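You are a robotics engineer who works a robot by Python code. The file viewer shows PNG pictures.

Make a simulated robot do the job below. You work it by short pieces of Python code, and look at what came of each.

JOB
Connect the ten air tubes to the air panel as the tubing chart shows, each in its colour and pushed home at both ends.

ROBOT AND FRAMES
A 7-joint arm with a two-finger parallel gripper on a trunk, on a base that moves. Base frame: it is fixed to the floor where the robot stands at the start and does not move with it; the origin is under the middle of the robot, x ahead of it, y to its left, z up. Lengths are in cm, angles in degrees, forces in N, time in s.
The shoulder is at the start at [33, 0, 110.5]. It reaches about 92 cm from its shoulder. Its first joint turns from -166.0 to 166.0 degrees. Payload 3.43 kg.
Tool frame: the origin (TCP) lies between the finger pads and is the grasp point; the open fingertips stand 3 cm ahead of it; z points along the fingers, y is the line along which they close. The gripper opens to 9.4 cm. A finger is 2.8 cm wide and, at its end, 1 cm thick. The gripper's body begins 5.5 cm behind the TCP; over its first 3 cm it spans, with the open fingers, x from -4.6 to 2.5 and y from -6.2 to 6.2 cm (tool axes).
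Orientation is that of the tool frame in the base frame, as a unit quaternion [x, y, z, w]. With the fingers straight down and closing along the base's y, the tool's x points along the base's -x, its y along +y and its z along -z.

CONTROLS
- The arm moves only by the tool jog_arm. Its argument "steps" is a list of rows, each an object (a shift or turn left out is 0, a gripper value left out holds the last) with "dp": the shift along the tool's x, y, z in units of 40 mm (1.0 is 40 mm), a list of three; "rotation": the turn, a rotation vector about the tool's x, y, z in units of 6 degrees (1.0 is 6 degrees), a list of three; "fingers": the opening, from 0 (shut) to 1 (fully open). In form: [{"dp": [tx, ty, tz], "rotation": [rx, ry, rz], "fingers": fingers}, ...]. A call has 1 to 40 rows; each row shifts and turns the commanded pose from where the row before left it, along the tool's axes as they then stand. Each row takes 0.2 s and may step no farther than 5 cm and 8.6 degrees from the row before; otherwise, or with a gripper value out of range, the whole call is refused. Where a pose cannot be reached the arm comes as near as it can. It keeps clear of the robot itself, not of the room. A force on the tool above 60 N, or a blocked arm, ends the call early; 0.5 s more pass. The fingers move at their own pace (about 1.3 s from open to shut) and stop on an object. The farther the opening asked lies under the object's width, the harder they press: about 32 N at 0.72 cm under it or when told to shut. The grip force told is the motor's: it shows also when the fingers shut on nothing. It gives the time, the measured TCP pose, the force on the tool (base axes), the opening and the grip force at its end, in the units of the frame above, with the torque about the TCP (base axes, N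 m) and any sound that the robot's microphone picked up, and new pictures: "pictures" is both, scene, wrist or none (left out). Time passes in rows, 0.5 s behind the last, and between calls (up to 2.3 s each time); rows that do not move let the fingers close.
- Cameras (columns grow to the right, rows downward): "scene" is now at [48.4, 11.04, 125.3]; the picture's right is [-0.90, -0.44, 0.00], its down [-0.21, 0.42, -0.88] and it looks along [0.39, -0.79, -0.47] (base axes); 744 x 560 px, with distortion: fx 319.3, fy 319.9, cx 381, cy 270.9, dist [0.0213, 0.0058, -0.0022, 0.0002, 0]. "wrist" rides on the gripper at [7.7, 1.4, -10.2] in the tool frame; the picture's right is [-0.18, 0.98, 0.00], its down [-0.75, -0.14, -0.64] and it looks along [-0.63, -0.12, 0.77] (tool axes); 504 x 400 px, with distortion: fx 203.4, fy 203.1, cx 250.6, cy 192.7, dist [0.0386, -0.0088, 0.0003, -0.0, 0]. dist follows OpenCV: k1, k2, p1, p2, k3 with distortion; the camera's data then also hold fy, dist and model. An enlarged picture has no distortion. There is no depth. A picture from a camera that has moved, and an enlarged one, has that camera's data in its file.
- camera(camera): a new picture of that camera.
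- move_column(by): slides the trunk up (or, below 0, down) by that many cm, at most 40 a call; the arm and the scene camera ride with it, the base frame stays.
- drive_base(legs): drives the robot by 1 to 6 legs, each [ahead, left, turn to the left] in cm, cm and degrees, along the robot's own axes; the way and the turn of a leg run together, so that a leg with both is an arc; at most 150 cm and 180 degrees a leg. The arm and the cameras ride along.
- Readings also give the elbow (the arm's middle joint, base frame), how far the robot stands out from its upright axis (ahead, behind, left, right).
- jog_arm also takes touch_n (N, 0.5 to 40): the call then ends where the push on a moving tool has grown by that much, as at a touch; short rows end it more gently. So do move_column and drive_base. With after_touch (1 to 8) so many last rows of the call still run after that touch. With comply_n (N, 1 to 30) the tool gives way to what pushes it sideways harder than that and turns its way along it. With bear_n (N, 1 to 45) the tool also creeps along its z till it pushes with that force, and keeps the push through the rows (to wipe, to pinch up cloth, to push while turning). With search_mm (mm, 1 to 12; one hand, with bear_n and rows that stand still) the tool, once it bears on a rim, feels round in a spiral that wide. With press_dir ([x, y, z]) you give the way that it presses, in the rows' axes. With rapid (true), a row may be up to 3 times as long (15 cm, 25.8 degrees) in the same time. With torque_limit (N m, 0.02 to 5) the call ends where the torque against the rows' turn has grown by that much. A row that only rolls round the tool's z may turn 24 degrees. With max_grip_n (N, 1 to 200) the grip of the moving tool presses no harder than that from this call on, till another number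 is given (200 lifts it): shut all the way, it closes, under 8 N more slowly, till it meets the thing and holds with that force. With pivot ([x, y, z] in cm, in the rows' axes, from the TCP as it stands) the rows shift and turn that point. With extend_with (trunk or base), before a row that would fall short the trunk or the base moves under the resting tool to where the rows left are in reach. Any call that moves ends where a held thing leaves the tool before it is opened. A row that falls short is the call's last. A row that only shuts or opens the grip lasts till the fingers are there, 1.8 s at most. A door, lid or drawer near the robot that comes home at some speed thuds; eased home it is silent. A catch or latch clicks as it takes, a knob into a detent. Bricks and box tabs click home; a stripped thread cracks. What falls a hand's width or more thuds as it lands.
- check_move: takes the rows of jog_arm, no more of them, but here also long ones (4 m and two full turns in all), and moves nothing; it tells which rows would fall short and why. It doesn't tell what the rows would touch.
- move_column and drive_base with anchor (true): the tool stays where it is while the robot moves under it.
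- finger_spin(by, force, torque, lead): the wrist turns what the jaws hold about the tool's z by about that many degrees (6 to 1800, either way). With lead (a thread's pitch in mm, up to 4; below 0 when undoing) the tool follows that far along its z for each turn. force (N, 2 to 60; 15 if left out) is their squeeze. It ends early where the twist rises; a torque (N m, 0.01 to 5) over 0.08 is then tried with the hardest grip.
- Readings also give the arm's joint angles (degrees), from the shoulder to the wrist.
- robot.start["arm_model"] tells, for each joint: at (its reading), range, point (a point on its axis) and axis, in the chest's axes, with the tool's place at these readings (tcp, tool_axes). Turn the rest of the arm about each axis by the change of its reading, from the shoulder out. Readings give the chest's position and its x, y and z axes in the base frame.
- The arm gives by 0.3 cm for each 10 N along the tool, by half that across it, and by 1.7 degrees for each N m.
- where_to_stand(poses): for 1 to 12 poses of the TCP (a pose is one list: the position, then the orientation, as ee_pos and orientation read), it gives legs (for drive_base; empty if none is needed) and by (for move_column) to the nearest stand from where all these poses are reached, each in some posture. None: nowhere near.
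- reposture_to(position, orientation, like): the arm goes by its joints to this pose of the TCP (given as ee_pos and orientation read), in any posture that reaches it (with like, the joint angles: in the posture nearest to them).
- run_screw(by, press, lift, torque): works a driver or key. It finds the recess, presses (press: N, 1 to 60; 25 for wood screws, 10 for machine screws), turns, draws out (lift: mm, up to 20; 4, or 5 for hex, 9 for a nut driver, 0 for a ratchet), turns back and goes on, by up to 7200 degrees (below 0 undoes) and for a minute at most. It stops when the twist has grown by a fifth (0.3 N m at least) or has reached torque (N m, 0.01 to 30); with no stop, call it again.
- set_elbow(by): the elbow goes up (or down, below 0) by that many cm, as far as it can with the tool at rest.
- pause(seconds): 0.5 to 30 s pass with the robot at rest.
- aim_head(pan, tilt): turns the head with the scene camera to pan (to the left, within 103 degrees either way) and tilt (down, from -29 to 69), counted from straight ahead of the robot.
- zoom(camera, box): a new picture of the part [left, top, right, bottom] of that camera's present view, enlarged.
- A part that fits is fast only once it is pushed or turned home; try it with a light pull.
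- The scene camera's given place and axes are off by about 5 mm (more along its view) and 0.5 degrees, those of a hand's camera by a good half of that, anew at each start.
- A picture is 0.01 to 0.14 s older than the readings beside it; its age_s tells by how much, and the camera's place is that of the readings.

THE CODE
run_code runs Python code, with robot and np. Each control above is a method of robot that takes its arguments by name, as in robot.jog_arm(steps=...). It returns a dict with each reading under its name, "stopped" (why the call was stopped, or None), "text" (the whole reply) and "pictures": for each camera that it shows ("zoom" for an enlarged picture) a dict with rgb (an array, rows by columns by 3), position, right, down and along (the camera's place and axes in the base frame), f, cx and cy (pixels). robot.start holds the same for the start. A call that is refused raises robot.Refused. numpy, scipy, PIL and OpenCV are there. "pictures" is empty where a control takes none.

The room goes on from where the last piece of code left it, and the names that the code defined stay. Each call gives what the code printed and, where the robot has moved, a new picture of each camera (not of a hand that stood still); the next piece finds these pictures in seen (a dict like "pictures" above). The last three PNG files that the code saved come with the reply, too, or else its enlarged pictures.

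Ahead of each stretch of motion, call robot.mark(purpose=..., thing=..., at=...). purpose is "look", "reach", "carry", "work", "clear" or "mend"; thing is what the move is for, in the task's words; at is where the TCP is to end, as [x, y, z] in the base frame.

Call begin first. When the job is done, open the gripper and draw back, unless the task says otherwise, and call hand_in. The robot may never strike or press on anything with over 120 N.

Request:
begin()

```text
The code runs in /workdir/runs/start0.
time_s: 0.0
ee_pos: [57.0, -32.23, 112.35]
orientation: [0.0, 1.0, 0.0, 0.0]
contact_force: [0.9, -0.2, -0.3]
moment: [-0.01, 0.0, 0.0]
grip_width: 9.41
finger_force: 0.1
joint angles: [104.8, 97.2, -54.2, 122.2, 117.2, -115.2, 25.9]
elbow: [26.97, -36.14, 117.23]
trunk travel left (down, up): [-30.0, 31.0]
robot x, y, heading: [-0.22, -0.06, -0.2]
stands out: [61.8, 45.0, 29.0, 43.7]
chest position: [32.93, -0.03, 110.47]
chest axes: [[1.0, 0.0, -0.0001], [0.0, 1.0, 0.0001], [0.0001, -0.0001, 1.0]]
head pan, tilt: [-63.6, 28.0]
at 0 s; pictures: scene, wrist
```

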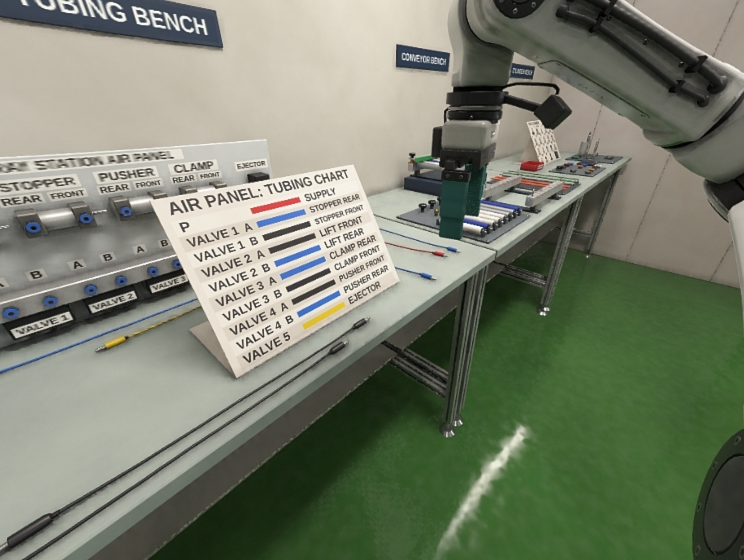

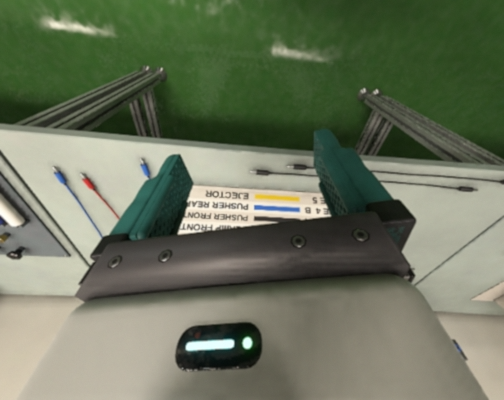

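```python
import json
print({k:v for k,v in robot.start.items() if k not in('pictures',)})
for k,p in robot.start['pictures'].items():
    print(k,{a:(b if a!='rgb' else b.shape) for a,b in p.items()})
z=robot.zoom(camera='scene',box=[140,150,420,380])
print(z['text'])
z=robot.zoom(camera='scene',box=[0,130,280,360])
```

```text
{'stopped': None, 'text': 'time_s: 0.0\nee_pos: [57.0, -32.23, 112.35]\norientation: [0.0, 1.0, 0.0, 0.0]\ncontact_force: [0.9, -0.2, -0.3]\nmoment: [-0.01, 0.0, 0.0]\ngrip_width: 9.41\nfinger_force: 0.1\njoint angles: [104.8, 97.2, -54.2, 122.2, 117.2, -115.2, 25.9]\nelbow: [26.97, -36.14, 117.23]\ntrunk travel left (down, up): [-30.0, 31.0]\nrobot x, y, heading: [-0.22, -0.06, -0.2]\nstands out: [61.8, 45.0, 29.0, 43.7]\nchest position: [32.93, -0.03, 110.47]\nchest axes: [[1.0, 0.0, -0.0001], [0.0, 1.0, 0.0001], [0.0001, -0.0001, 1.0]]\nhead pan, tilt: [-63.6, 28.0]', 'time_s': 0.0, 'ee_pos': [57.0, -32.23, 112.35], 'orientation': [0.0, 1.0, 0.0, 0.0], 'contact_force': [0.9, -0.2, -0.3], 'moment': [-0.01, 0.0, 0.0], 'grip_width': 9.41, 'finger_force': 0.1, 'joint angles': [104.8, 97.2, -54.2, 122.2, 117.2, -115.2, 25.9], 'elbow': [26.97, -36.14, 117.23], 'trunk travel left (down, up)': [-30.0, 31.0], 'robot x, y, heading': [-0.22, -0.06, -0.2], 'stands out': [61.8, 45.0, 29.0, 43.7], 'chest position': [32.93, -0.03, 110.47], 'chest axes': [[1.0, 0.0, -0.0001], [0.0, 1.0, 0.0001], [0.0001, -0.0001, 1.0]], 'head pan, tilt': [-63.6, 28.0], 'arm_model': {'at': [104.79, 97.15, -54.21, 122.15, 117.25, -115.16, 25.87], 'range': [[-164.0, 164.0], [-66.0, 124.0], [-147.0, 147.0], [2.0, 147.0], [-164.0, 164.0], [-115.0, 115.0], [-172.0, 172.0]], 'point': [[-0.01, 0.01, 10.03], [-0.01, 0.01, 0.03], [-2.83, -10.67, 1.41], [-6.4, -36.09, 6.82], [2.98, -35.26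, 12.85], [24.02, -32.23, 22.36], [24.02, -32.23, 15.36]], 'axis': [[0.0001, -0.0001, -1.0], [-0.9669, 0.2552, -0.0001], [-0.2533, -0.9593, 0.1246], [-0.5398, 0.247, 0.8047], [0.8144, 0.3949, 0.4251], [0.4363, -0.8998, 0.0], [-0.0001, 0.0, -1.0]], 'slides': [False, False, False, False, False, False, False], 'tcp': [24.01, -32.24, 1.86], 'tool_axes': [[-1.0, 0.0, 0.0001], [0.0, 1.0, 0.0], [-0.0001, 0.0, -1.0]]}}
scene {'position': array([ 48.4 ,  11.04, 125.3 ]), 'right': array([-8.959e-01, -4.443e-01,  1.000e-04]), 'down': array([-0.2084,  0.4201, -0.8832]), 'along': array([ 0.3924, -0.7913, -0.4689]), 'f': 319.3, 'cx': 381.0, 'cy': 270.9, 'fy': 319.9, 'dist': array([ 0.0213,  0.0058, -0.0022,  0.0002,  0.    ]), 'model': 'radial', 'age_s': 0.031, 'rgb': (560, 744, 3)}
wrist {'position': array([ 49.23, -30.78, 122.42]), 'right': array([ 0.186 ,  0.9825, -0.0012]), 'down': array([ 0.7539, -0.142 ,  0.6414]), 'along': array([ 0.63  , -0.1202, -0.7671]), 'f': 203.4, 'cx': 250.6, 'cy': 192.7, 'fy': 203.1, 'dist': array([ 0.0386, -0.0088,  0.0003, -0.    ,  0.    ]), 'model': 'radial', 'age_s': 0.02, 'rgb': (400, 504, 3)}
2.47 times; it has an f, cx and cy of its own
at 0 s; pictures: 002_zoom.png, 003_zoom.png
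```

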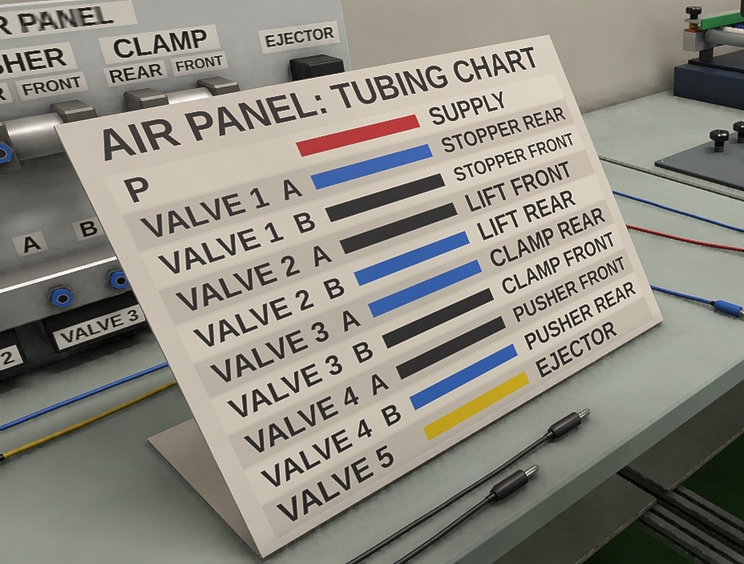

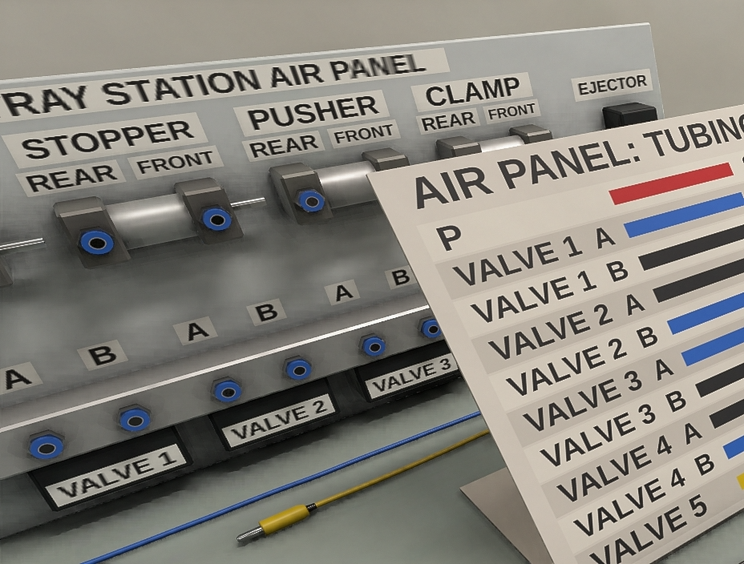

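```python
robot.mark(purpose='look',thing='air panel and tubes',at=[57,-32.2,112.4])
r=robot.aim_head(pan=-40,tilt=28)
print(r['text'])
S0=robot.start['pictures']['scene']
S1=r['pictures']['scene']
print({a:b for a,b in S1.items() if a!='rgb'})
```

```text
time_s: 1.3
ee_pos: [57.0, -32.23, 112.35]
orientation: [0.0, 1.0, 0.0, 0.0]
contact_force: [0.6, 0.1, 0.6]
moment: [0.01, 0.01, 0.03]
grip_width: 9.41
finger_force: 0.1
joint angles: [104.8, 97.2, -54.2, 122.2, 117.2, -115.2, 25.9]
elbow: [26.97, -36.14, 117.23]
trunk travel left (down, up): [-30.0, 31.0]
robot x, y, heading: [-0.22, -0.06, -0.2]
stands out: [61.8, 45.0, 29.0, 43.7]
chest position: [32.93, -0.03, 110.47]
chest axes: [[1.0, 0.0, -0.0001], [0.0, 1.0, 0.0001], [0.0001, -0.0001, 1.0]]
head pan, tilt: [-40.0, 28.0]
{'position': array([ 51.44,  13.42, 125.3 ]), 'right': array([-0.6431, -0.7658,  0.    ]), 'down': array([-0.3591,  0.3016, -0.8832]), 'along': array([ 0.6764, -0.568 , -0.4689]), 'f': 319.3, 'cx': 381.0, 'cy': 270.9, 'fy': 319.9, 'dist': array([ 0.0213,  0.0058, -0.0022,  0.0002,  0.    ]), 'model': 'radial', 'age_s': 0.035}
at 1 s; pictures: scene, wrist
```

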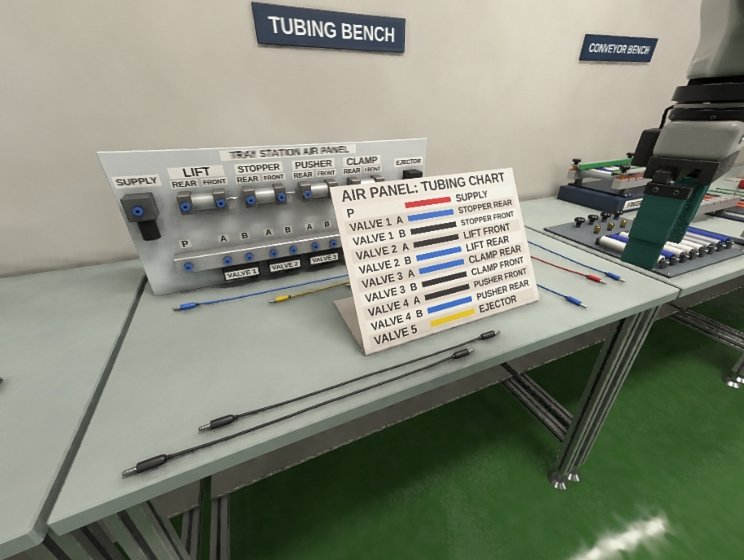

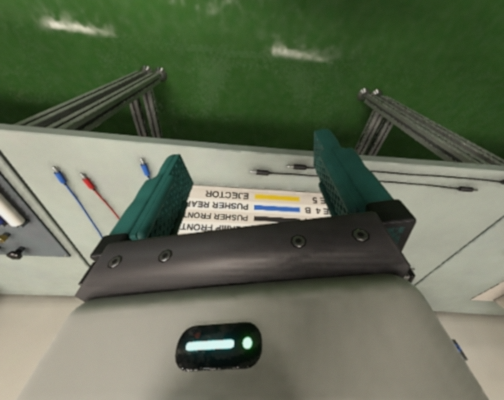

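```python
import cv2
from PIL import Image
from scipy.spatial.transform import Rotation as Rot
np.set_printoptions(precision=2,suppress=True,linewidth=150)
def K_of(c): return np.array([[c['f'],0,c['cx']],[0,c.get('fy',c['f']),c['cy']],[0,0,1.]])
def D_of(c): 
    d=c.get('dist',None)
    return np.zeros(5) if d is None else np.array(d,float)
def R_of(c):
    R=np.array([c['right'],c['down'],c['along']],float)
    U,_,V=np.linalg.svd(R); return U@V
def ray(c,u,v):
    p=cv2.undistortPoints(np.array([[[u,v]]],float),K_of(c),D_of(c))[0,0]
    d=R_of(c).T@np.array([p[0],p[1],1]); return np.array(c['position'],float),d/np.linalg.norm(d)
def proj(c,P):
    P=np.atleast_2d(np.array(P,float)); q=(P-np.array(c['position']))@R_of(c).T
    return cv2.projectPoints(q,np.zeros(3),np.zeros(3),K_of(c),D_of(c))[0][:,0]
def onz(c,u,v,z):
    o,d=ray(c,u,v); return o+d*(z-o[2])/d[2]
def tri(obs):
    A=np.zeros((3,3));b=np.zeros(3);rs=[]
    for c,u,v in obs:
        o,d=ray(c,u,v);M=np.eye(3)-np.outer(d,d);A+=M;b+=M@o;rs.append((o,M))
    P=np.linalg.solve(A,b); return P,[round(float(np.linalg.norm(M@(P-o))),2) for o,M in rs]
W0=robot.start['pictures']['wrist']
z1=robot.zoom(camera='scene',box=[90,130,330,320])['pictures']['zoom']
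z2=robot.zoom(camera='scene',box=[470,200,660,343])['pictures']['zoom']
z3=robot.zoom(camera='wrist',box=[0,100,250,300])['pictures']['zoom']
print({a:(b if a!='rgb' else b.shape) for a,b in z1.items()})
```

```text
{'position': array([ 51.44,  13.42, 125.3 ]), 'right': array([-0.64, -0.77,  0.  ]), 'down': array([-0.36,  0.3 , -0.88]), 'along': array([ 0.68, -0.57, -0.47]), 'f': 955.3, 'cx': 874.4, 'cy': 417.5, 'age_s': 0.035, 'rgb': (564, 744, 3)}
at 1 s; pictures: 006_zoom.png, 007_zoom.png, 008_zoom.png
```

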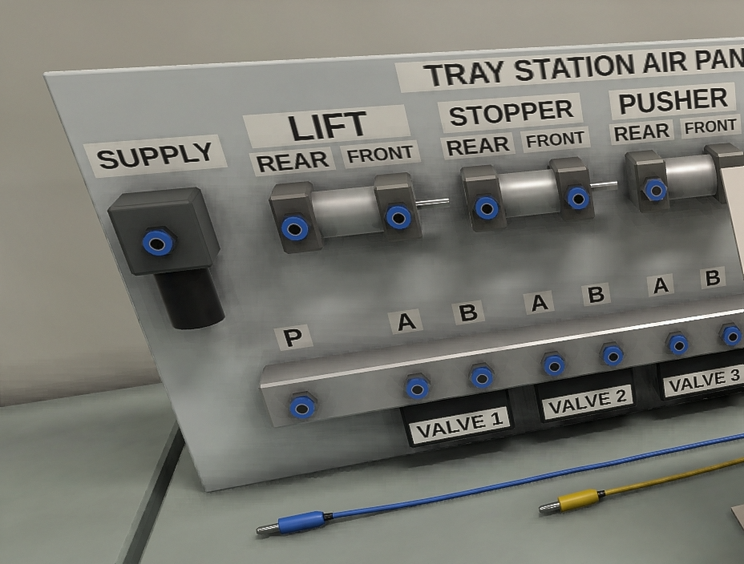

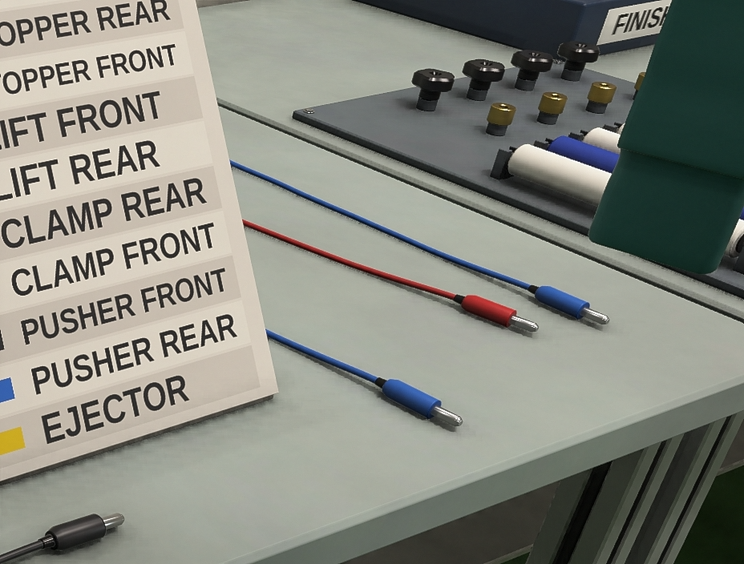

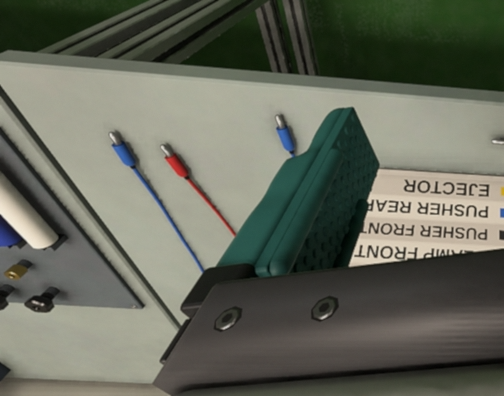

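```python
for a,b in [((562,302),(124,153)),((488,311),(176,166)),((410,398),(286,138))]:
    print(tri([(z2,*a),(z3,*b)]))
print(tri([(S1,491,335),(W0,298,166)]),tri([(S1,462,353),(W0,262,172)]))
print(tri([(S1,491,335),(W0,262,172)]),tri([(S1,462,353),(W0,298,166)]))
print(tri([(S1,218,422),(W0,466,189)]))
```

```text
(array([ 67.77, -75.92,  86.09]), [0.49, 0.49])
(array([ 70.59, -71.87,  85.72]), [0.43, 0.43])
(array([ 69.4 , -57.44,  85.83]), [0.48, 0.48])
(array([ 70.66, -26.19,  91.74]), [0.61, 0.61]) (array([ 80.11, -33.55,  77.38]), [0.32, 0.32])
(array([ 74.25, -33.03,  86.15]), [0.39, 0.39]) (array([ 74.78, -25.28,  85.62]), [0.6, 0.6])
(array([88.14, 11.71, 85.6 ]), [0.55, 0.55])
at 1 s; pictures: none, as the robot has not moved
```

```python
def topview(c,z,x0,x1,y0,y1,s=6):
    # picture: up = +x, left = +y
    xs=np.arange(x1,x0,-1/s); ys=np.arange(y1,y0,-1/s)
    X,Y=np.meshgrid(xs,ys,indexing='ij')
    P=np.stack([X.ravel(),Y.ravel(),np.full(X.size,z)],1)
    q=(P-np.array(c['position']))@R_of(c).T
    xn=q[:,0]/q[:,2];yn=q[:,1]/q[:,2];d=D_of(c);r2=xn*xn+yn*yn
    k=1+d[0]*r2+d[1]*r2*r2+d[4]*r2**3
    xd=xn*k+2*d[2]*xn*yn+d[3]*(r2+2*xn*xn);yd=yn*k+d[2]*(r2+2*yn*yn)+2*d[3]*xn*yn
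    K=K_of(c);u=xd*K[0,0]+K[0,2];v=yd*K[1,1]+K[1,2]
    bad=(q[:,2]<=1)|(r2>4);u[bad]=-9;v[bad]=-9
    im=cv2.remap(c['rgb'],u.reshape(X.shape).astype('f4'),v.reshape(X.shape).astype('f4'),cv2.INTER_CUBIC).copy()
    for x in range(int(np.ceil(x0/10))*10,int(x1),10):
        r=int((x1-x)*s);cv2.line(im,(0,r),(8,r),(255,0,0),1);cv2.putText(im,str(x),(10,r+4),0,0.4,(255,0,0),1)
    for y in range(int(np.ceil(y0/10))*10,int(y1),10):
        r=int((y1-y)*s);cv2.line(im,(r,0),(r,8),(255,0,0),1);cv2.putText(im,str(y),(r-10,20),0,0.4,(255,0,0),1)
    return im
Image.fromarray(topview(S1,85.5,40,170,-110,50,6)).save('t1.png')
Image.fromarray(topview(W0,85.5,40,170,-110,50,6)).save('t2.png')
```

```text
at 1 s; pictures: t1.png, t2.png
```

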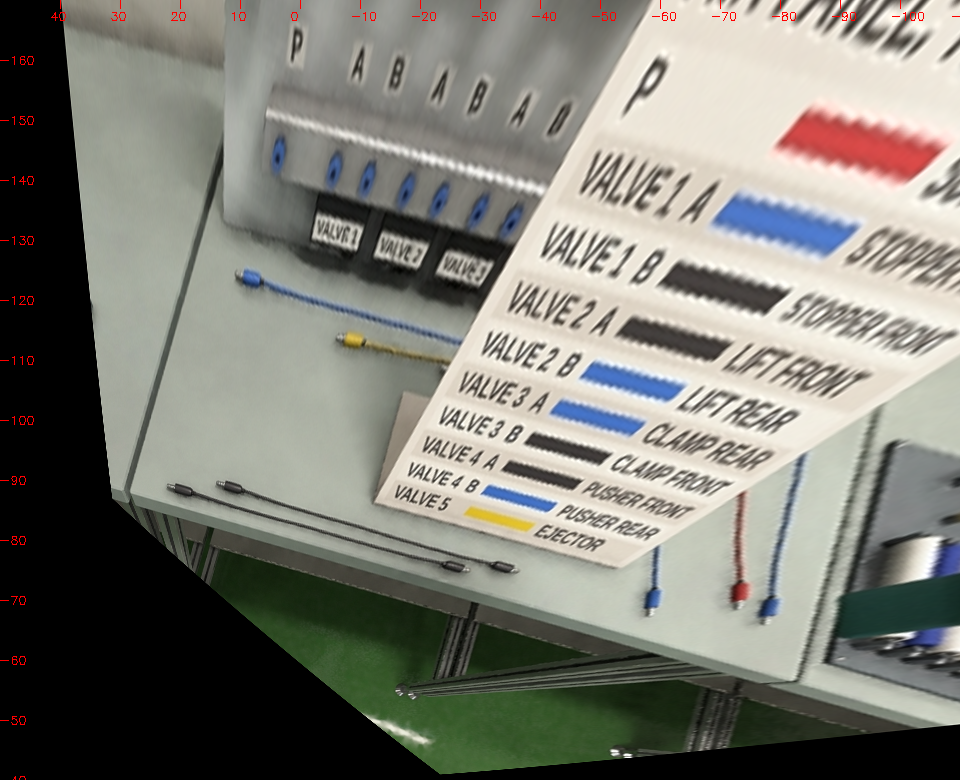

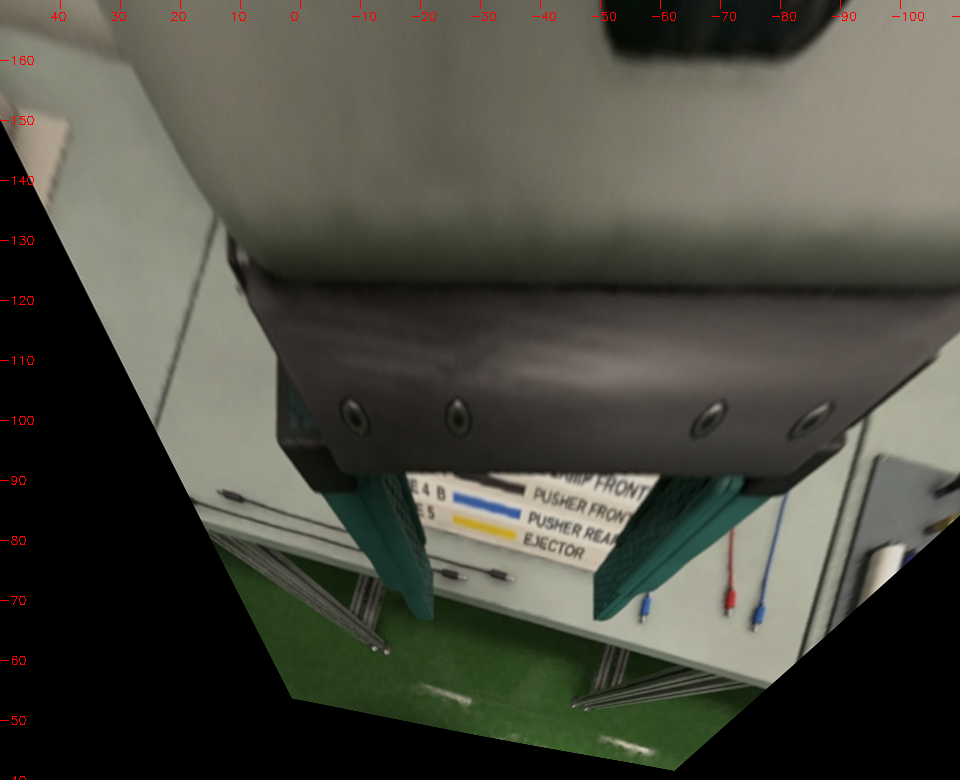

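```python
ZT=85.2
def onplane(c,u,v,p0,n):
    o,d=ray(c,u,v); return o+d*np.dot(np.array(p0)-o,n)/np.dot(d,n)
a=onz(S1,48,526,ZT);b=onz(S1,680,289,ZT);print('edge',a,b,np.degrees(np.arctan2(*(a-b)[[0,1]])))
cl=onz(S1,366,354,ZT);cr=onz(S1,539,300,ZT);cb=onz(S1,333,301,ZT);print('chart',cl,cr,cb,np.linalg.norm(cl-cr))
t=(cl-cr)/np.linalg.norm(cl-cr);n=np.array([t[1],-t[0],0]);print(t,n)
tl=onplane(S1,329,186,cl,t);tr=onplane(S1,512,168,cr,t);print('top',tl,tr,(tl-cl)@n,(tr-cr)@n,(cb-cl)@n)
pl=onz(S1,155,295,ZT);print('panel left foot',pl,pl@n,cl@n,a@n)
for nm,uv in dict(tl=(97,152),tr=(427,138)).items():
    p=onplane(S1,*uv,pl,n);print(nm,p,p@t)
for nm,uv in dict(sup=(157,243),lr=(294,229),lf=(399,218),sr=(486,208),sf=(578,198),pr=(655,190),P=(302,408),a1=(417,388),b1=(482,378),a2=(554,366),b2=(613,356),a3=(679,345),b3=(732,336)).items():
    p=onplane(z1,*uv,pl-4*n,n);print(nm,p,round(p@t,1))
print(cl@t,cr@t,pl@t,a@t,b@t)
```

```text
edge [87.94 28.4  85.2 ] [ 56.6  -83.25  85.2 ] 15.682389150679208
chart [ 86.65 -12.63  85.2 ] [ 75.33 -53.55  85.2 ] [105.13 -17.41  85.2 ] 42.45762835570829
[0.27 0.96 0.  ] [ 0.96 -0.27  0.  ]
top [102.24 -16.94 111.64] [ 89.93 -57.59 111.66] 16.171958878567985 15.154094720201922 19.089224981333945
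panel left foot [133.74  12.73  85.2 ] 125.49962433543614 86.8809324527184 77.18363603304996
tl [133.73  12.7  116.24] 47.9078376542649
tr [114.75 -55.9  116.26] -23.271901977061336
sup [128.94  10.38 105.84] 44.4
lr [126.81   2.67 105.79] 36.4
lf [125.03  -3.74 105.76] 29.7
sr [123.45  -9.44 105.8 ] 23.8
sf [121.67 -15.87 105.81] 17.2
pr [120.09 -21.59 105.78] 11.2
P [127.56   5.41  92.42] 39.2
a1 [125.45  -2.24  92.46] 31.3
b1 [124.18  -6.82  92.38] 26.5
a2 [122.7  -12.18  92.36] 21.0
b2 [121.42 -16.78  92.36] 16.2
a3 [119.93 -22.19  92.34] 10.6
b3 [118.67 -26.74  92.34] 5.9
10.940593492589239 -31.517034863119044 47.93906584070869 50.82192596107459 -65.13702232488306
at 1 s; pictures: none, as the robot has not moved
```

```python
robot.mark(purpose='reach',thing='stand in front of the air panel',at=[80,-55.6,140.4])
r=robot.move_column(by=28)
print(r['stopped'],r['ee_pos'],r['stands out'])
r=robot.drive_base(legs=[[34,-4.7,-15.5]])
print(r['text'])
r=robot.aim_head(pan=-12,tilt=58)
S2=r['pictures']['scene']
print({a:b for a,b in S2.items() if a!='rgb'})
```

```text
None [56.93, -32.34, 140.27] [61.8, 45.0, 29.0, 43.7]
time_s: 8.5
ee_pos: [79.49, -55.62, 140.24]
orientation: [0.135, 0.991, 0.0, 0.0]
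contact_force: [-0.8, -0.7, -0.7]
moment: [-0.02, 0.01, -0.03]
grip_width: 9.41
finger_force: 0.0
joint angles: [104.7, 97.4, -54.0, 121.8, 117.5, -115.3, 25.8]
elbow: [49.15, -51.12, 145.33]
trunk travel left (down, up): [-57.7, 3.3]
robot x, y, heading: [33.3, -9.1, -15.6]
stands out: [61.8, 45.0, 31.7, 43.6]
chest position: [64.95, -18.09, 138.26]
chest axes: [[0.9635, -0.2676, -0.0002], [0.2676, 0.9635, -0.0001], [0.0002, 0.0, 1.0]]
head pan, tilt: [-40.0, 28.0]
{'position': array([ 87.23,  -5.57, 148.58]), 'right': array([-0.46, -0.89, -0.  ]), 'down': array([-0.75,  0.39, -0.53]), 'along': array([ 0.47, -0.24, -0.85]), 'f': 319.3, 'cx': 381.0, 'cy': 270.9, 'fy': 319.9, 'dist': array([ 0.02,  0.01, -0.  ,  0.  ,  0.  ]), 'model': 'radial', 'age_s': 0.017}
at 10 s; pictures: scene, wrist
```

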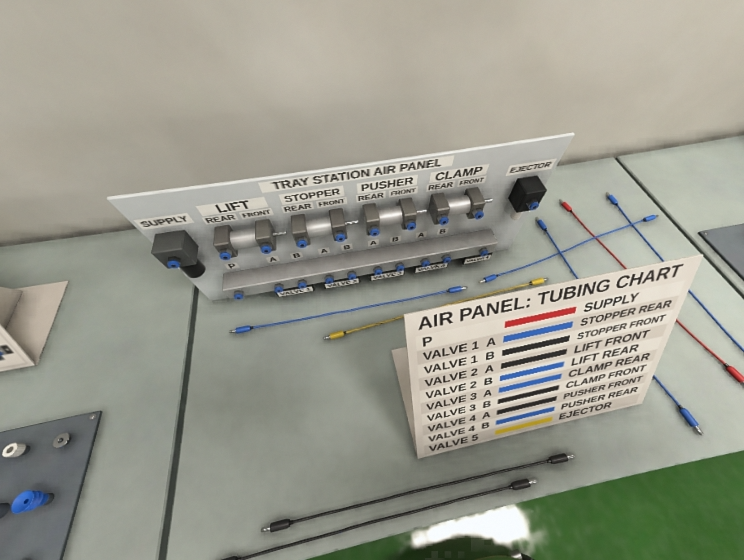

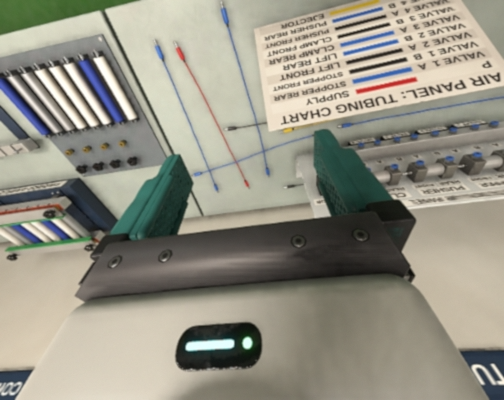

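```python
W2=seen['wrist']
N=np.array([np.cos(np.radians(-15.5)),np.sin(np.radians(-15.5)),0]);T=np.array([-N[1],N[0],0]);Z=np.array([0,0,1.])
RB=np.stack([N,T,Z],1)   # bench -> base
def B(p): return np.array(p,float)@RB      # base->bench
def Wd(p): return RB@np.array(p,float)     # bench->base
def warp(c,P,shape):
    q=(P-np.array(c['position']))@R_of(c).T
    xn=q[:,0]/q[:,2];yn=q[:,1]/q[:,2];d=D_of(c);r2=xn*xn+yn*yn
    k=1+d[0]*r2+d[1]*r2*r2+d[4]*r2**3
    xd=xn*k+2*d[2]*xn*yn+d[3]*(r2+2*xn*xn);yd=yn*k+d[2]*(r2+2*yn*yn)+2*d[3]*xn*yn
    K=K_of(c);u=xd*K[0,0]+K[0,2];v=yd*K[1,1]+K[1,2]
    bad=(q[:,2]<=1)|(r2>4);u[bad]=-9;v[bad]=-9
    return cv2.remap(c['rgb'],u.reshape(shape).astype('f4'),v.reshape(shape).astype('f4'),cv2.INTER_CUBIC).copy()
def top(c,z=85.8,x0=72,x1=155,y0=-70,y1=55,s=8,step=5):
    xs=np.arange(x1,x0,-1/s); ys=np.arange(y1,y0,-1/s)
    X,Y=np.meshgrid(xs,ys,indexing='ij')
    P=np.stack([X.ravel(),Y.ravel(),np.full(X.size,z)],1)@RB.T
    im=warp(c,P,X.shape)
    for x in range(int(np.ceil(x0/step))*step,int(x1),step):
        r=int((x1-x)*s);cv2.line(im,(0,r),(8,r),(255,0,0),1);cv2.putText(im,str(x),(10,r+4),0,0.35,(255,0,0),1)
    for y in range(int(np.ceil(y0/step))*step,int(y1),step):
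        r=int((y1-y)*s);cv2.line(im,(r,0),(r,8),(255,0,0),1);cv2.putText(im,str(y),(r-10,20),0,0.35,(255,0,0),1)
    return im
def save(im,nm): Image.fromarray(im).save(nm+'.png')
save(top(S2),'t1');save(top(W2),'t2')
zw=robot.zoom(camera='wrist',box=[180,95,340,222])['pictures']['zoom'];save(zw['rgb'],'t3')
```

```text
at 10 s; pictures: t1.png, t2.png, t3.png
```

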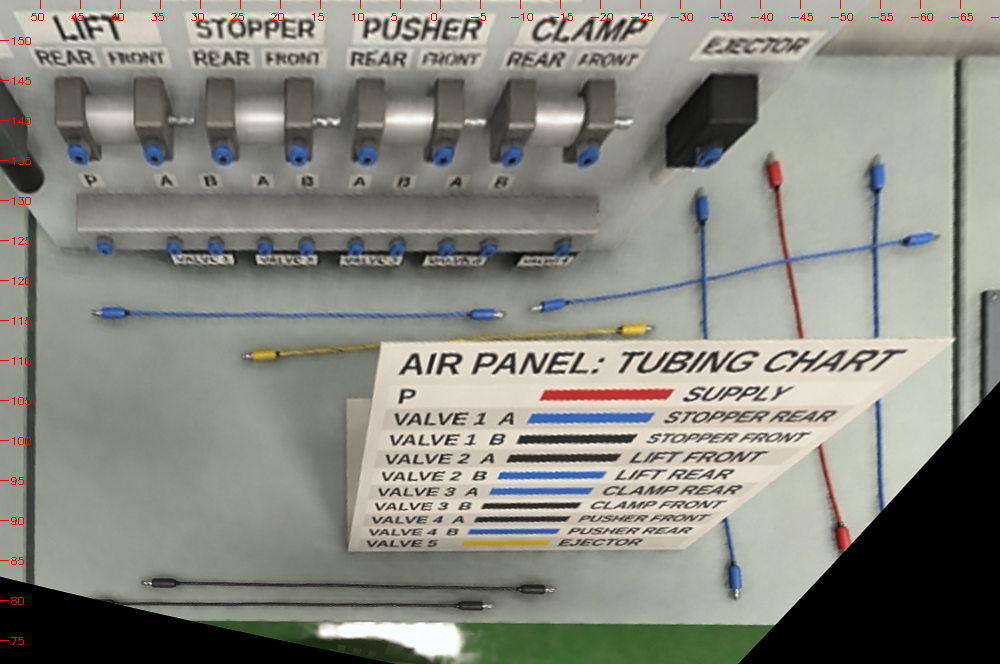

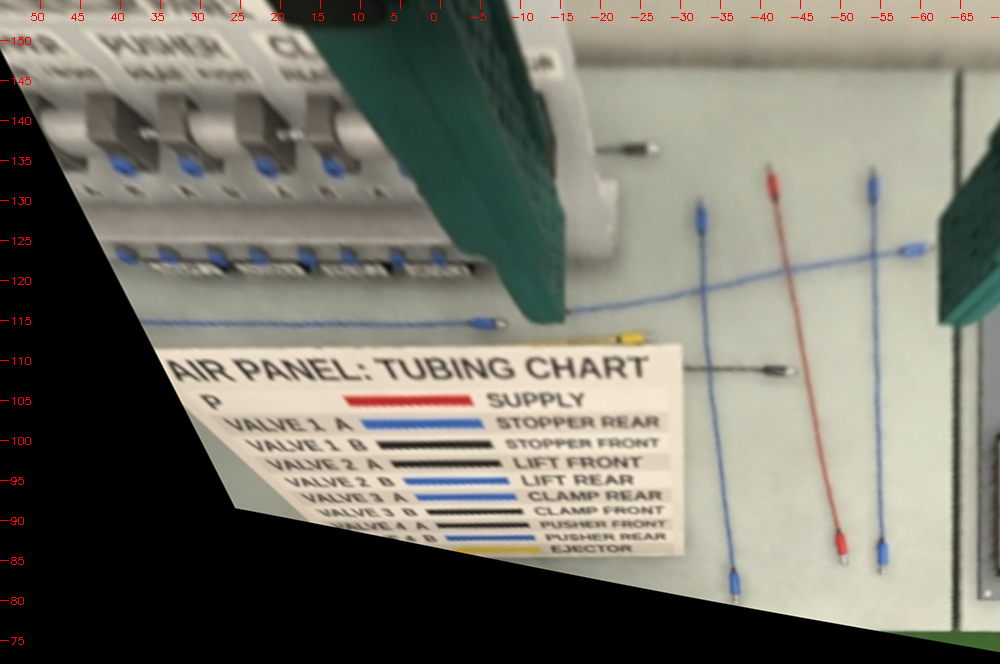

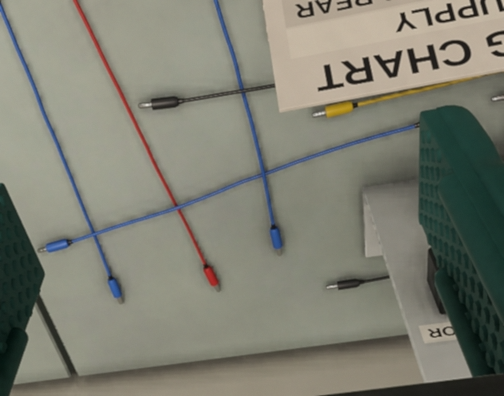

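```python
def zm(cam,box): return robot.zoom(camera=cam,box=[int(round(b)) for b in box])['pictures']['zoom']
za=zm('scene',[145,205,300,322]);zb=zm('scene',[280,190,435,307]);zc=zm('scene',[410,170,565,297])
```

```text
at 10 s; pictures: 014_zoom.png, 015_zoom.png, 016_zoom.png
```

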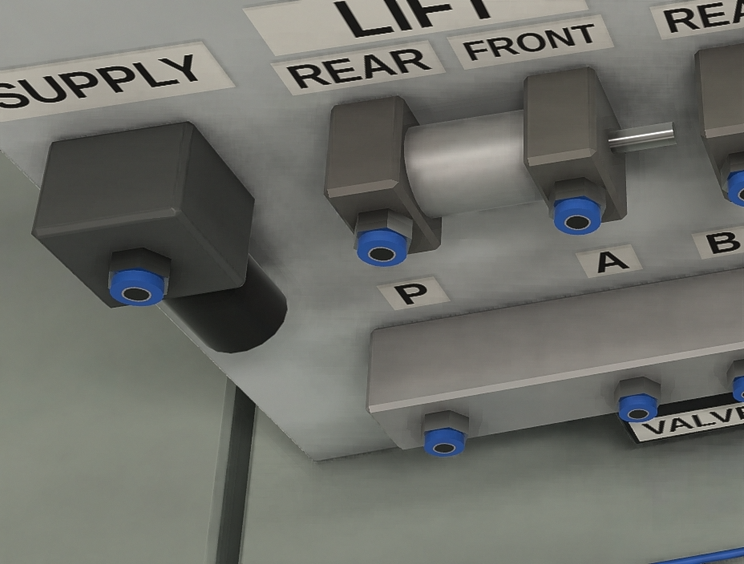

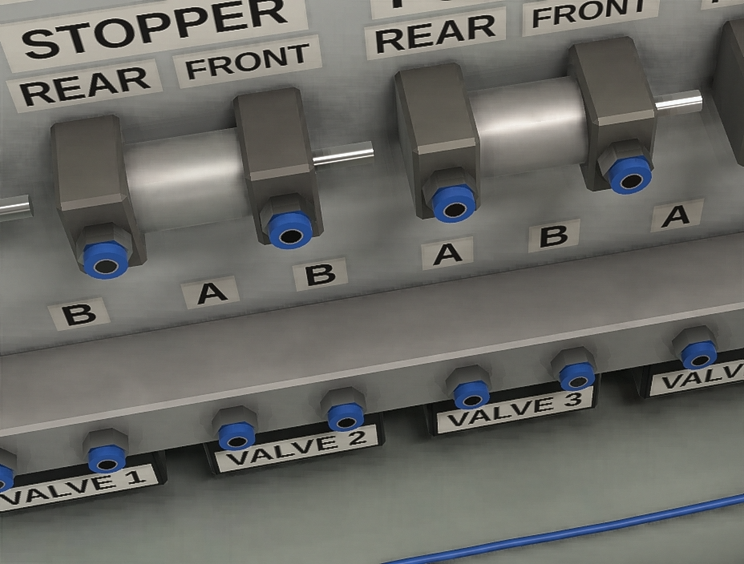

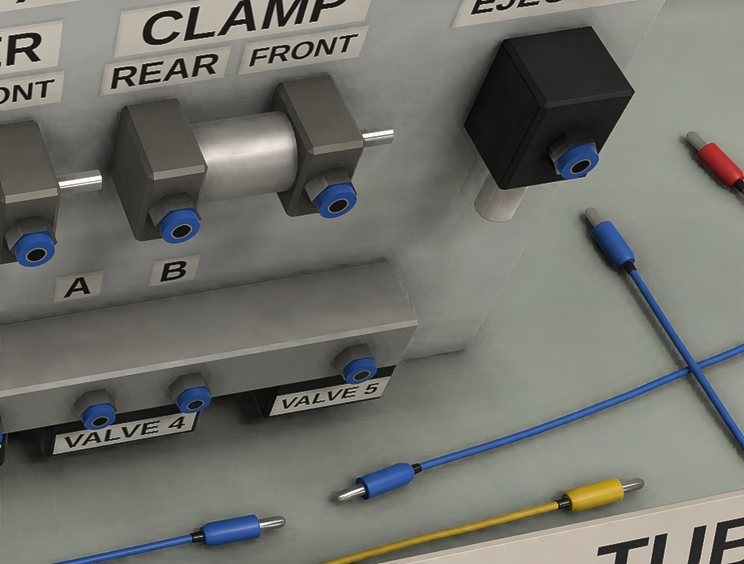

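```python
from scipy import ndimage as ndi
def hole(c,u,v,r=14):
    """centre of the not-blue blob enclosed by blue near u,v"""
    im=c['rgb'].astype(float);u=int(round(u));v=int(round(v))
    R=int(r*2.2);x0=max(u-R,0);y0=max(v-R,0);s=im[y0:v+R+1,x0:u+R+1]
    s=cv2.resize(s,None,fx=4,fy=4,interpolation=cv2.INTER_CUBIC)
    bl=s[...,2]-s[...,0]
    th=0.5*np.percentile(bl,97)
    blue=bl>th
    lab,nn=ndi.label(~blue)
    best=None
    for i in range(1,nn+1):
        m=lab==i
        if m[0].any() or m[-1].any() or m[:,0].any() or m[:,-1].any() or m.sum()<100: continue
        cy,cx=ndi.center_of_mass(m);p=np.array([(cx+.5)/4-.5+x0,(cy+.5)/4-.5+y0])
        d=np.hypot(p[0]-u,p[1]-v)
        if best is None or d<best[0]: best=(d,p,m.sum()/16)
    if best is None or best[0]>r: return None
    return best[1]
obs={}
def addobs(c,d,r=14):
    for k,uv in d.items():
        h=hole(c,*uv,r)
        if h is None: print('miss',k);h=np.array(uv,float)
        obs.setdefault(k,[]).append((c,*h))
addobs(z1,dict(SUP=(157,243),LR=(294,229),LF=(399,218),SR=(486,208),SF=(578,198),PR=(655,190),P=(302,408),A1=(417,388),B1=(482,378),A2=(554,366),B2=(613,356),A3=(679,345),B3=(732,336)),8)
addobs(za,dict(SUP=(137,294),LR=(381,254),LF=(577,222),P=(444,447),A1=(637,413)))
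addobs(zb,dict(SR=(105,266),SF=(290,236),PR=(454,209),PF=(631,180),B1=(107,464),A2=(237,441),B2=(346,421),A3=(471,400),B3=(577,382),A4=(700,358)))
addobs(zc,dict(PF=(35,255),CR=(180,232),CF=(337,205),EJ=(580,166),A4=(98,422),B4=(195,404),V5=(361,375)))
for k,o in obs.items():
    if o[0][0] is z1:
        p,e=tri(o);print(k,B(p),e)
```

```text
SUP [118.81  43.88 106.48] [0.0, 0.0]
LR [118.76  36.14 106.5 ] [0.03, 0.03]
LF [118.72  29.78 106.5 ] [0.05, 0.05]
SR [118.69  24.03 106.51] [0.07, 0.07]
SF [118.66  17.67 106.5 ] [0.09, 0.09]
PR [118.63  11.9  106.49] [0.11, 0.11]
P [118.84  38.92  93.53] [0.02, 0.02]
A1 [118.78  31.26  93.54] [0.04, 0.04]
B1 [118.77  26.69  93.54] [0.05, 0.05]
A2 [118.74  21.32  93.53] [0.07, 0.07]
B2 [118.71  16.75  93.53] [0.08, 0.08]
A3 [118.68  11.37  93.53] [0.09, 0.09]
B3 [118.66   6.79  93.52] [0.1, 0.1]
at 10 s; pictures: none, as the robot has not moved
```

```python
def toolR(q): return Rot.from_quat(q).as_matrix()
def sideview(c,pos,R,y=0,x0=-15,x1=25,z0=-32,z1=6,s=22,axis='x'):
    zs=np.arange(z0,z1,1/s);xs=np.arange(x0,x1,1/s)
    Zz,X=np.meshgrid(zs,xs,indexing='ij')
    if axis=='x': L=np.stack([X.ravel(),np.full(X.size,y),Zz.ravel()],1)
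    else: L=np.stack([np.full(X.size,y),X.ravel(),Zz.ravel()],1)
    im=warp(c,L@R.T+np.array(pos),X.shape)
    im=(255*(im/255.)**0.65).astype('u1')
    for x in range(x0,x1):
        if x%2==0:
            r=int((x-x0)*s);ov=im.copy();cv2.line(ov,(r,0),(r,im.shape[0]),(255,0,0),1);im=cv2.addWeighted(ov,.25,im,.75,0);cv2.putText(im,str(x),(r-8,12),0,0.4,(255,0,0),1)
    for z in range(z0,z1):
        if z%2==0:
            r=int((z-z0)*s);ov=im.copy();cv2.line(ov,(0,r),(im.shape[1],r),(255,0,0),1);im=cv2.addWeighted(ov,.25,im,.75,0);cv2.putText(im,str(z),(0,r+4),0,0.4,(255,0,0),1)
    return im
save(sideview(S0,[57,-32.23,112.35],toolR([0,1,0,0])),'t1')
save(cv2.resize((255*(S1['rgb'][0:290,590:744]/255.)**0.65).astype('u1'),None,fx=3,fy=3,interpolation=cv2.INTER_CUBIC),'t2')
print(robot.check_move(steps=[{'dp':[0,0,2]}]))
```

```text
{'stopped': None, 'text': 'every row is in reach', 'every row is in reach': '', 'pictures': {}}
at 10 s; pictures: scene, wrist, t1.png, t2.png
```

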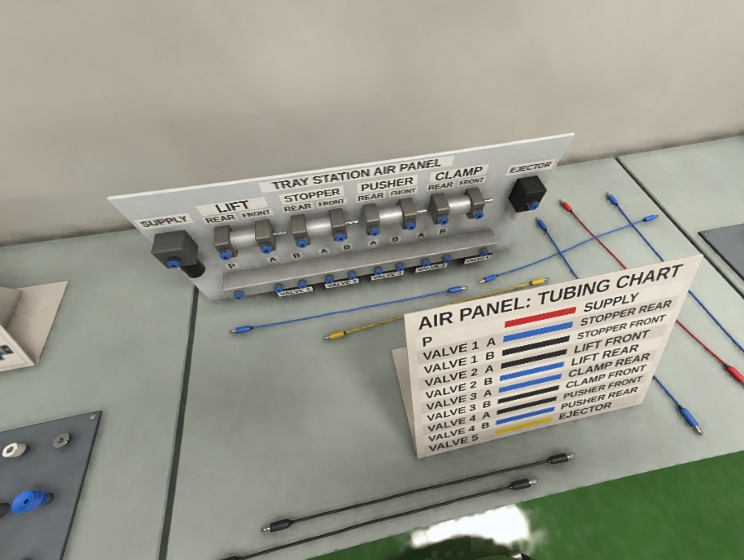

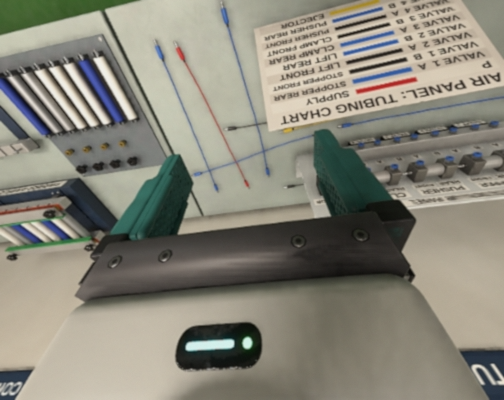

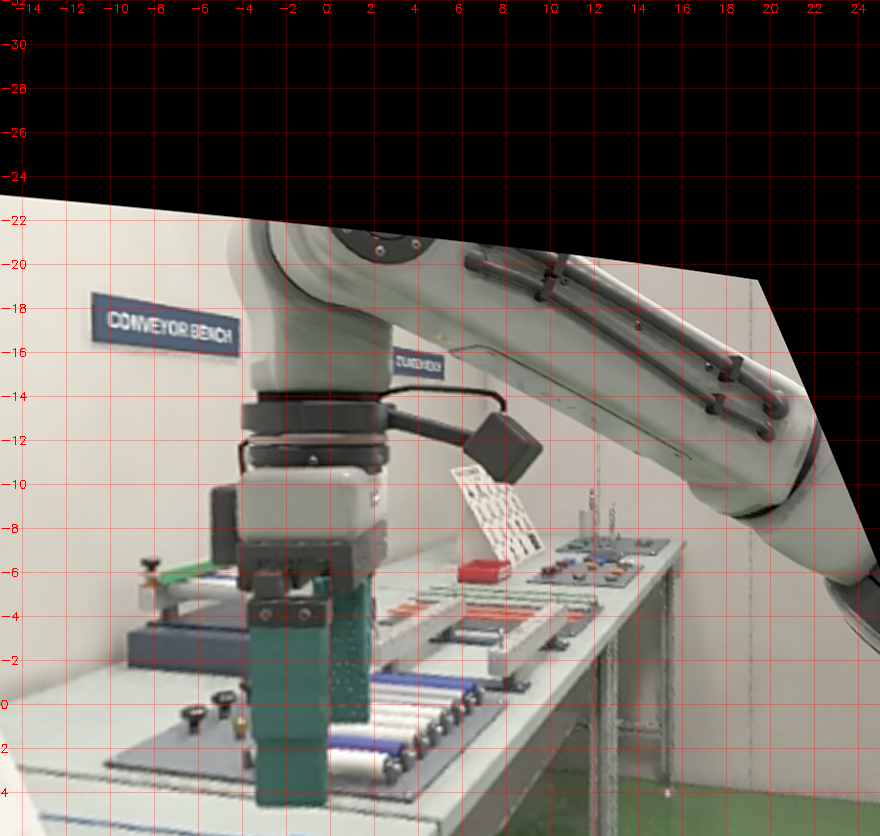

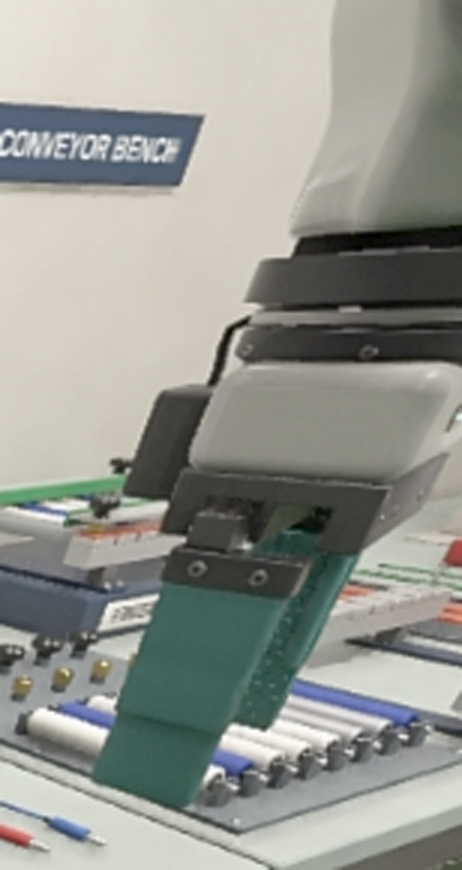

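```python
zd=zm('scene',[535,185,665,283])
ze=zm('scene',[495,425,595,500])
zf=zm('wrist',[340,110,504,240])
for uv in [(80,297),(414,275),(82,290),(97,250),(376,212)]:
    c=dict(W2);c['position']=np.array([7.7,1.4,-10.2]);c['right']=[-0.183,0.983,0];c['down']=[-0.754,-0.14,-0.641];c['along']=[-0.63,-0.118,0.767]
    print(uv,onplane(c,*uv,[2.5,0,0],np.array([1.,0,0])))
print(B(onz(S2,470,553,30)),B(onz(S2,470,553,15)))
```

```text
(80, 297) [ 2.5  -4.6  -7.49]
(414, 275) [ 2.5   4.3  -7.71]
(82, 290) [ 2.5  -4.69 -7.28]
(97, 250) [ 2.5  -5.13 -5.84]
(376, 212) [ 2.5   4.39 -5.67]
[62.04 -2.42 30.  ] [59.07 -5.   15.  ]
at 10 s; pictures: 019_zoom.png, 020_zoom.png, 021_zoom.png
```

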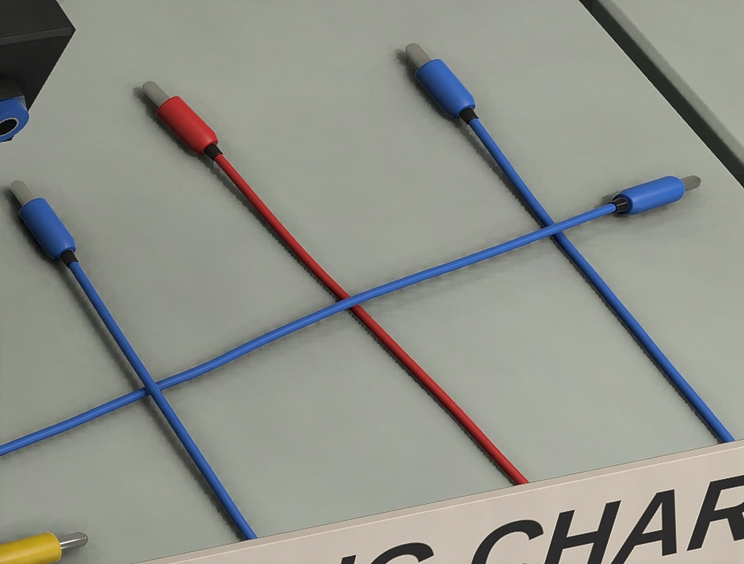

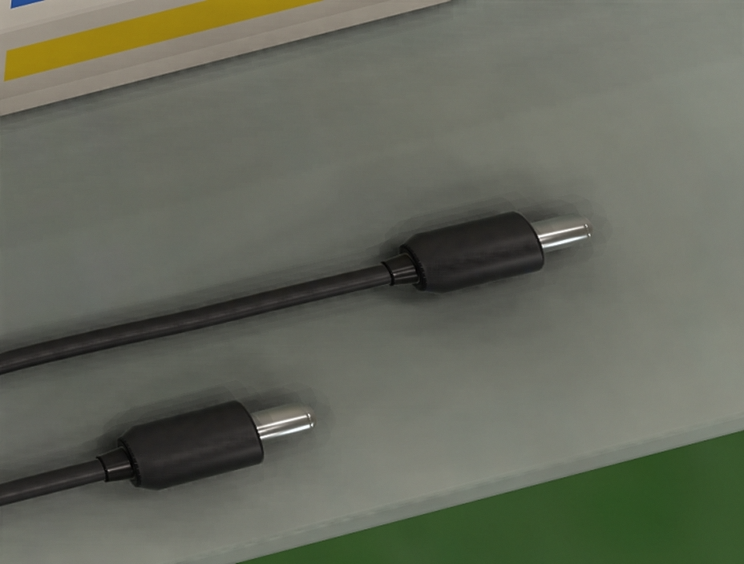

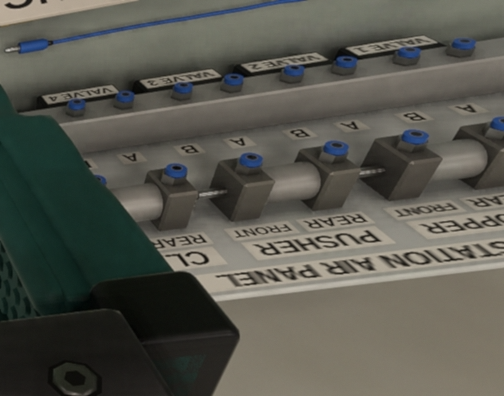

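```python
for nm,uv in dict(tip=(592,229),sfront=(541,238),srear=(410,266),boot=(386,271),e1=(470,220),e2=(484,282),p1=(563,219),p2=(567,247)).items():
    print(nm,B(onz(ze,*uv,85.8)))
for nm,(c,a,b) in dict(blue3=(zd,(15,181),(66,253)),red=(zd,(147,82),(209,147)),blue4=(zd,(409,44),(465,111)),blue2R=(zd,(701,181),(622,204)),blue2L=(zc,(334,499),(413,470)),yelR=(zc,(644,482),(566,502)),blue1R=(zc,(285,521),(203,536))).items():
    p=B(onz(c,*a,85.8));q=B(onz(c,*b,85.8));d=p-q
    print(nm,'tip',p,'rear',q,round(np.linalg.norm(d),2),round(np.degrees(np.arctan2(d[1],d[0]))))
o=onplane(zb,454,209,Wd([118.63,0,0]),N)
for uv in [(443,210),(465,208),(432,208),(476,205)]: print(B(onplane(zb,*uv,Wd([118.63,0,0]),N)-o))
for k,o in obs.items(): print(k,B(onplane(o[-1][0],o[-1][1],o[-1][2],Wd([118.65,0,0]),N)))
for nm,uv in dict(tl=(405,314),tr=(703,254)).items():
    print(nm,B(tri([(S2,*uv),(S1,*dict(tl=(329,186),tr=(512,168))[nm])])[0]))
print(B(tri([(S2,419,459),(S1,366,354)])[0]),B(tri([(S2,644,402),(S1,539,300)])[0]),B(tri([(S2,392,349),(S1,333,301)])[0]))
print(B(tri([(S2,107,198),(S1,97,152)])[0]),B(tri([(S2,574,133),(S1,427,138)])[0]))
```

```text
tip [ 81.22 -14.47  85.8 ]
sfront [ 81.29 -13.25  85.8 ]
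srear [ 81.4 -10.1  85.8]
boot [81.43 -9.53 85.8 ]
e1 [ 81.95 -11.86  85.8 ]
e2 [ 80.78 -11.57  85.8 ]
p1 [ 81.53 -13.93  85.8 ]
p2 [ 81.01 -13.74  85.8 ]
blue3 tip [131.62 -32.61  85.8 ] rear [127.35 -32.89  85.8 ] 4.28 4
red tip [135.93 -41.34  85.8 ] rear [131.67 -42.1   85.8 ] 4.33 10
blue4 tip [135.62 -54.59  85.8 ] rear [131.25 -54.68  85.8 ] 4.37 1
blue2R tip [125.28 -62.51  85.8 ] rear [124.82 -58.23  85.8 ] 4.31 -84
blue2L tip [116.3  -11.09  85.8 ] rear [117.08 -15.69  85.8 ] 4.66 100
yelR tip [113.96 -26.96  85.8 ] rear [113.7  -22.53  85.8 ] 4.44 -87
blue1R tip [115.61  -8.22  85.8 ] rear [115.65  -3.92  85.8 ] 4.3 -90
[0.   0.39 0.05]
[-0.   -0.39 -0.05]
[-0.    0.77  0.26]
[-0.   -0.78  0.02]
SUP [118.65  43.76 106.68]
LR [118.65  36.1  106.64]
LF [118.65  29.81 106.61]
SR [118.65  24.08 106.58]
SF [118.65  17.76 106.54]
PR [118.65  12.   106.49]
P [118.65  38.82  93.84]
A1 [118.65  31.25  93.77]
B1 [118.65  26.71  93.76]
A2 [118.65  21.38  93.71]
B2 [118.65  16.83  93.66]
A3 [118.65  11.47  93.62]
B3 [118.65   6.9   93.57]
PF [118.65   5.64 106.47]
A4 [118.65   1.53  93.54]
CR [118.65  -0.14 106.44]
CF [118.65  -6.53 106.39]
EJ [118.65 -16.76 106.33]
B4 [118.65  -3.07  93.5 ]
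V5 [118.65 -11.27  93.42]
tl [101.01  11.59 112.13]
tr [101.43 -30.64 111.73]
[85.96 11.34 86.1 ] [ 86.52 -31.08  85.58] [105.4   11.47  85.58]
[124.13  47.63 116.4 ] [124.13 -22.05 116.31]
at 10 s; pictures: none, as the robot has not moved
```

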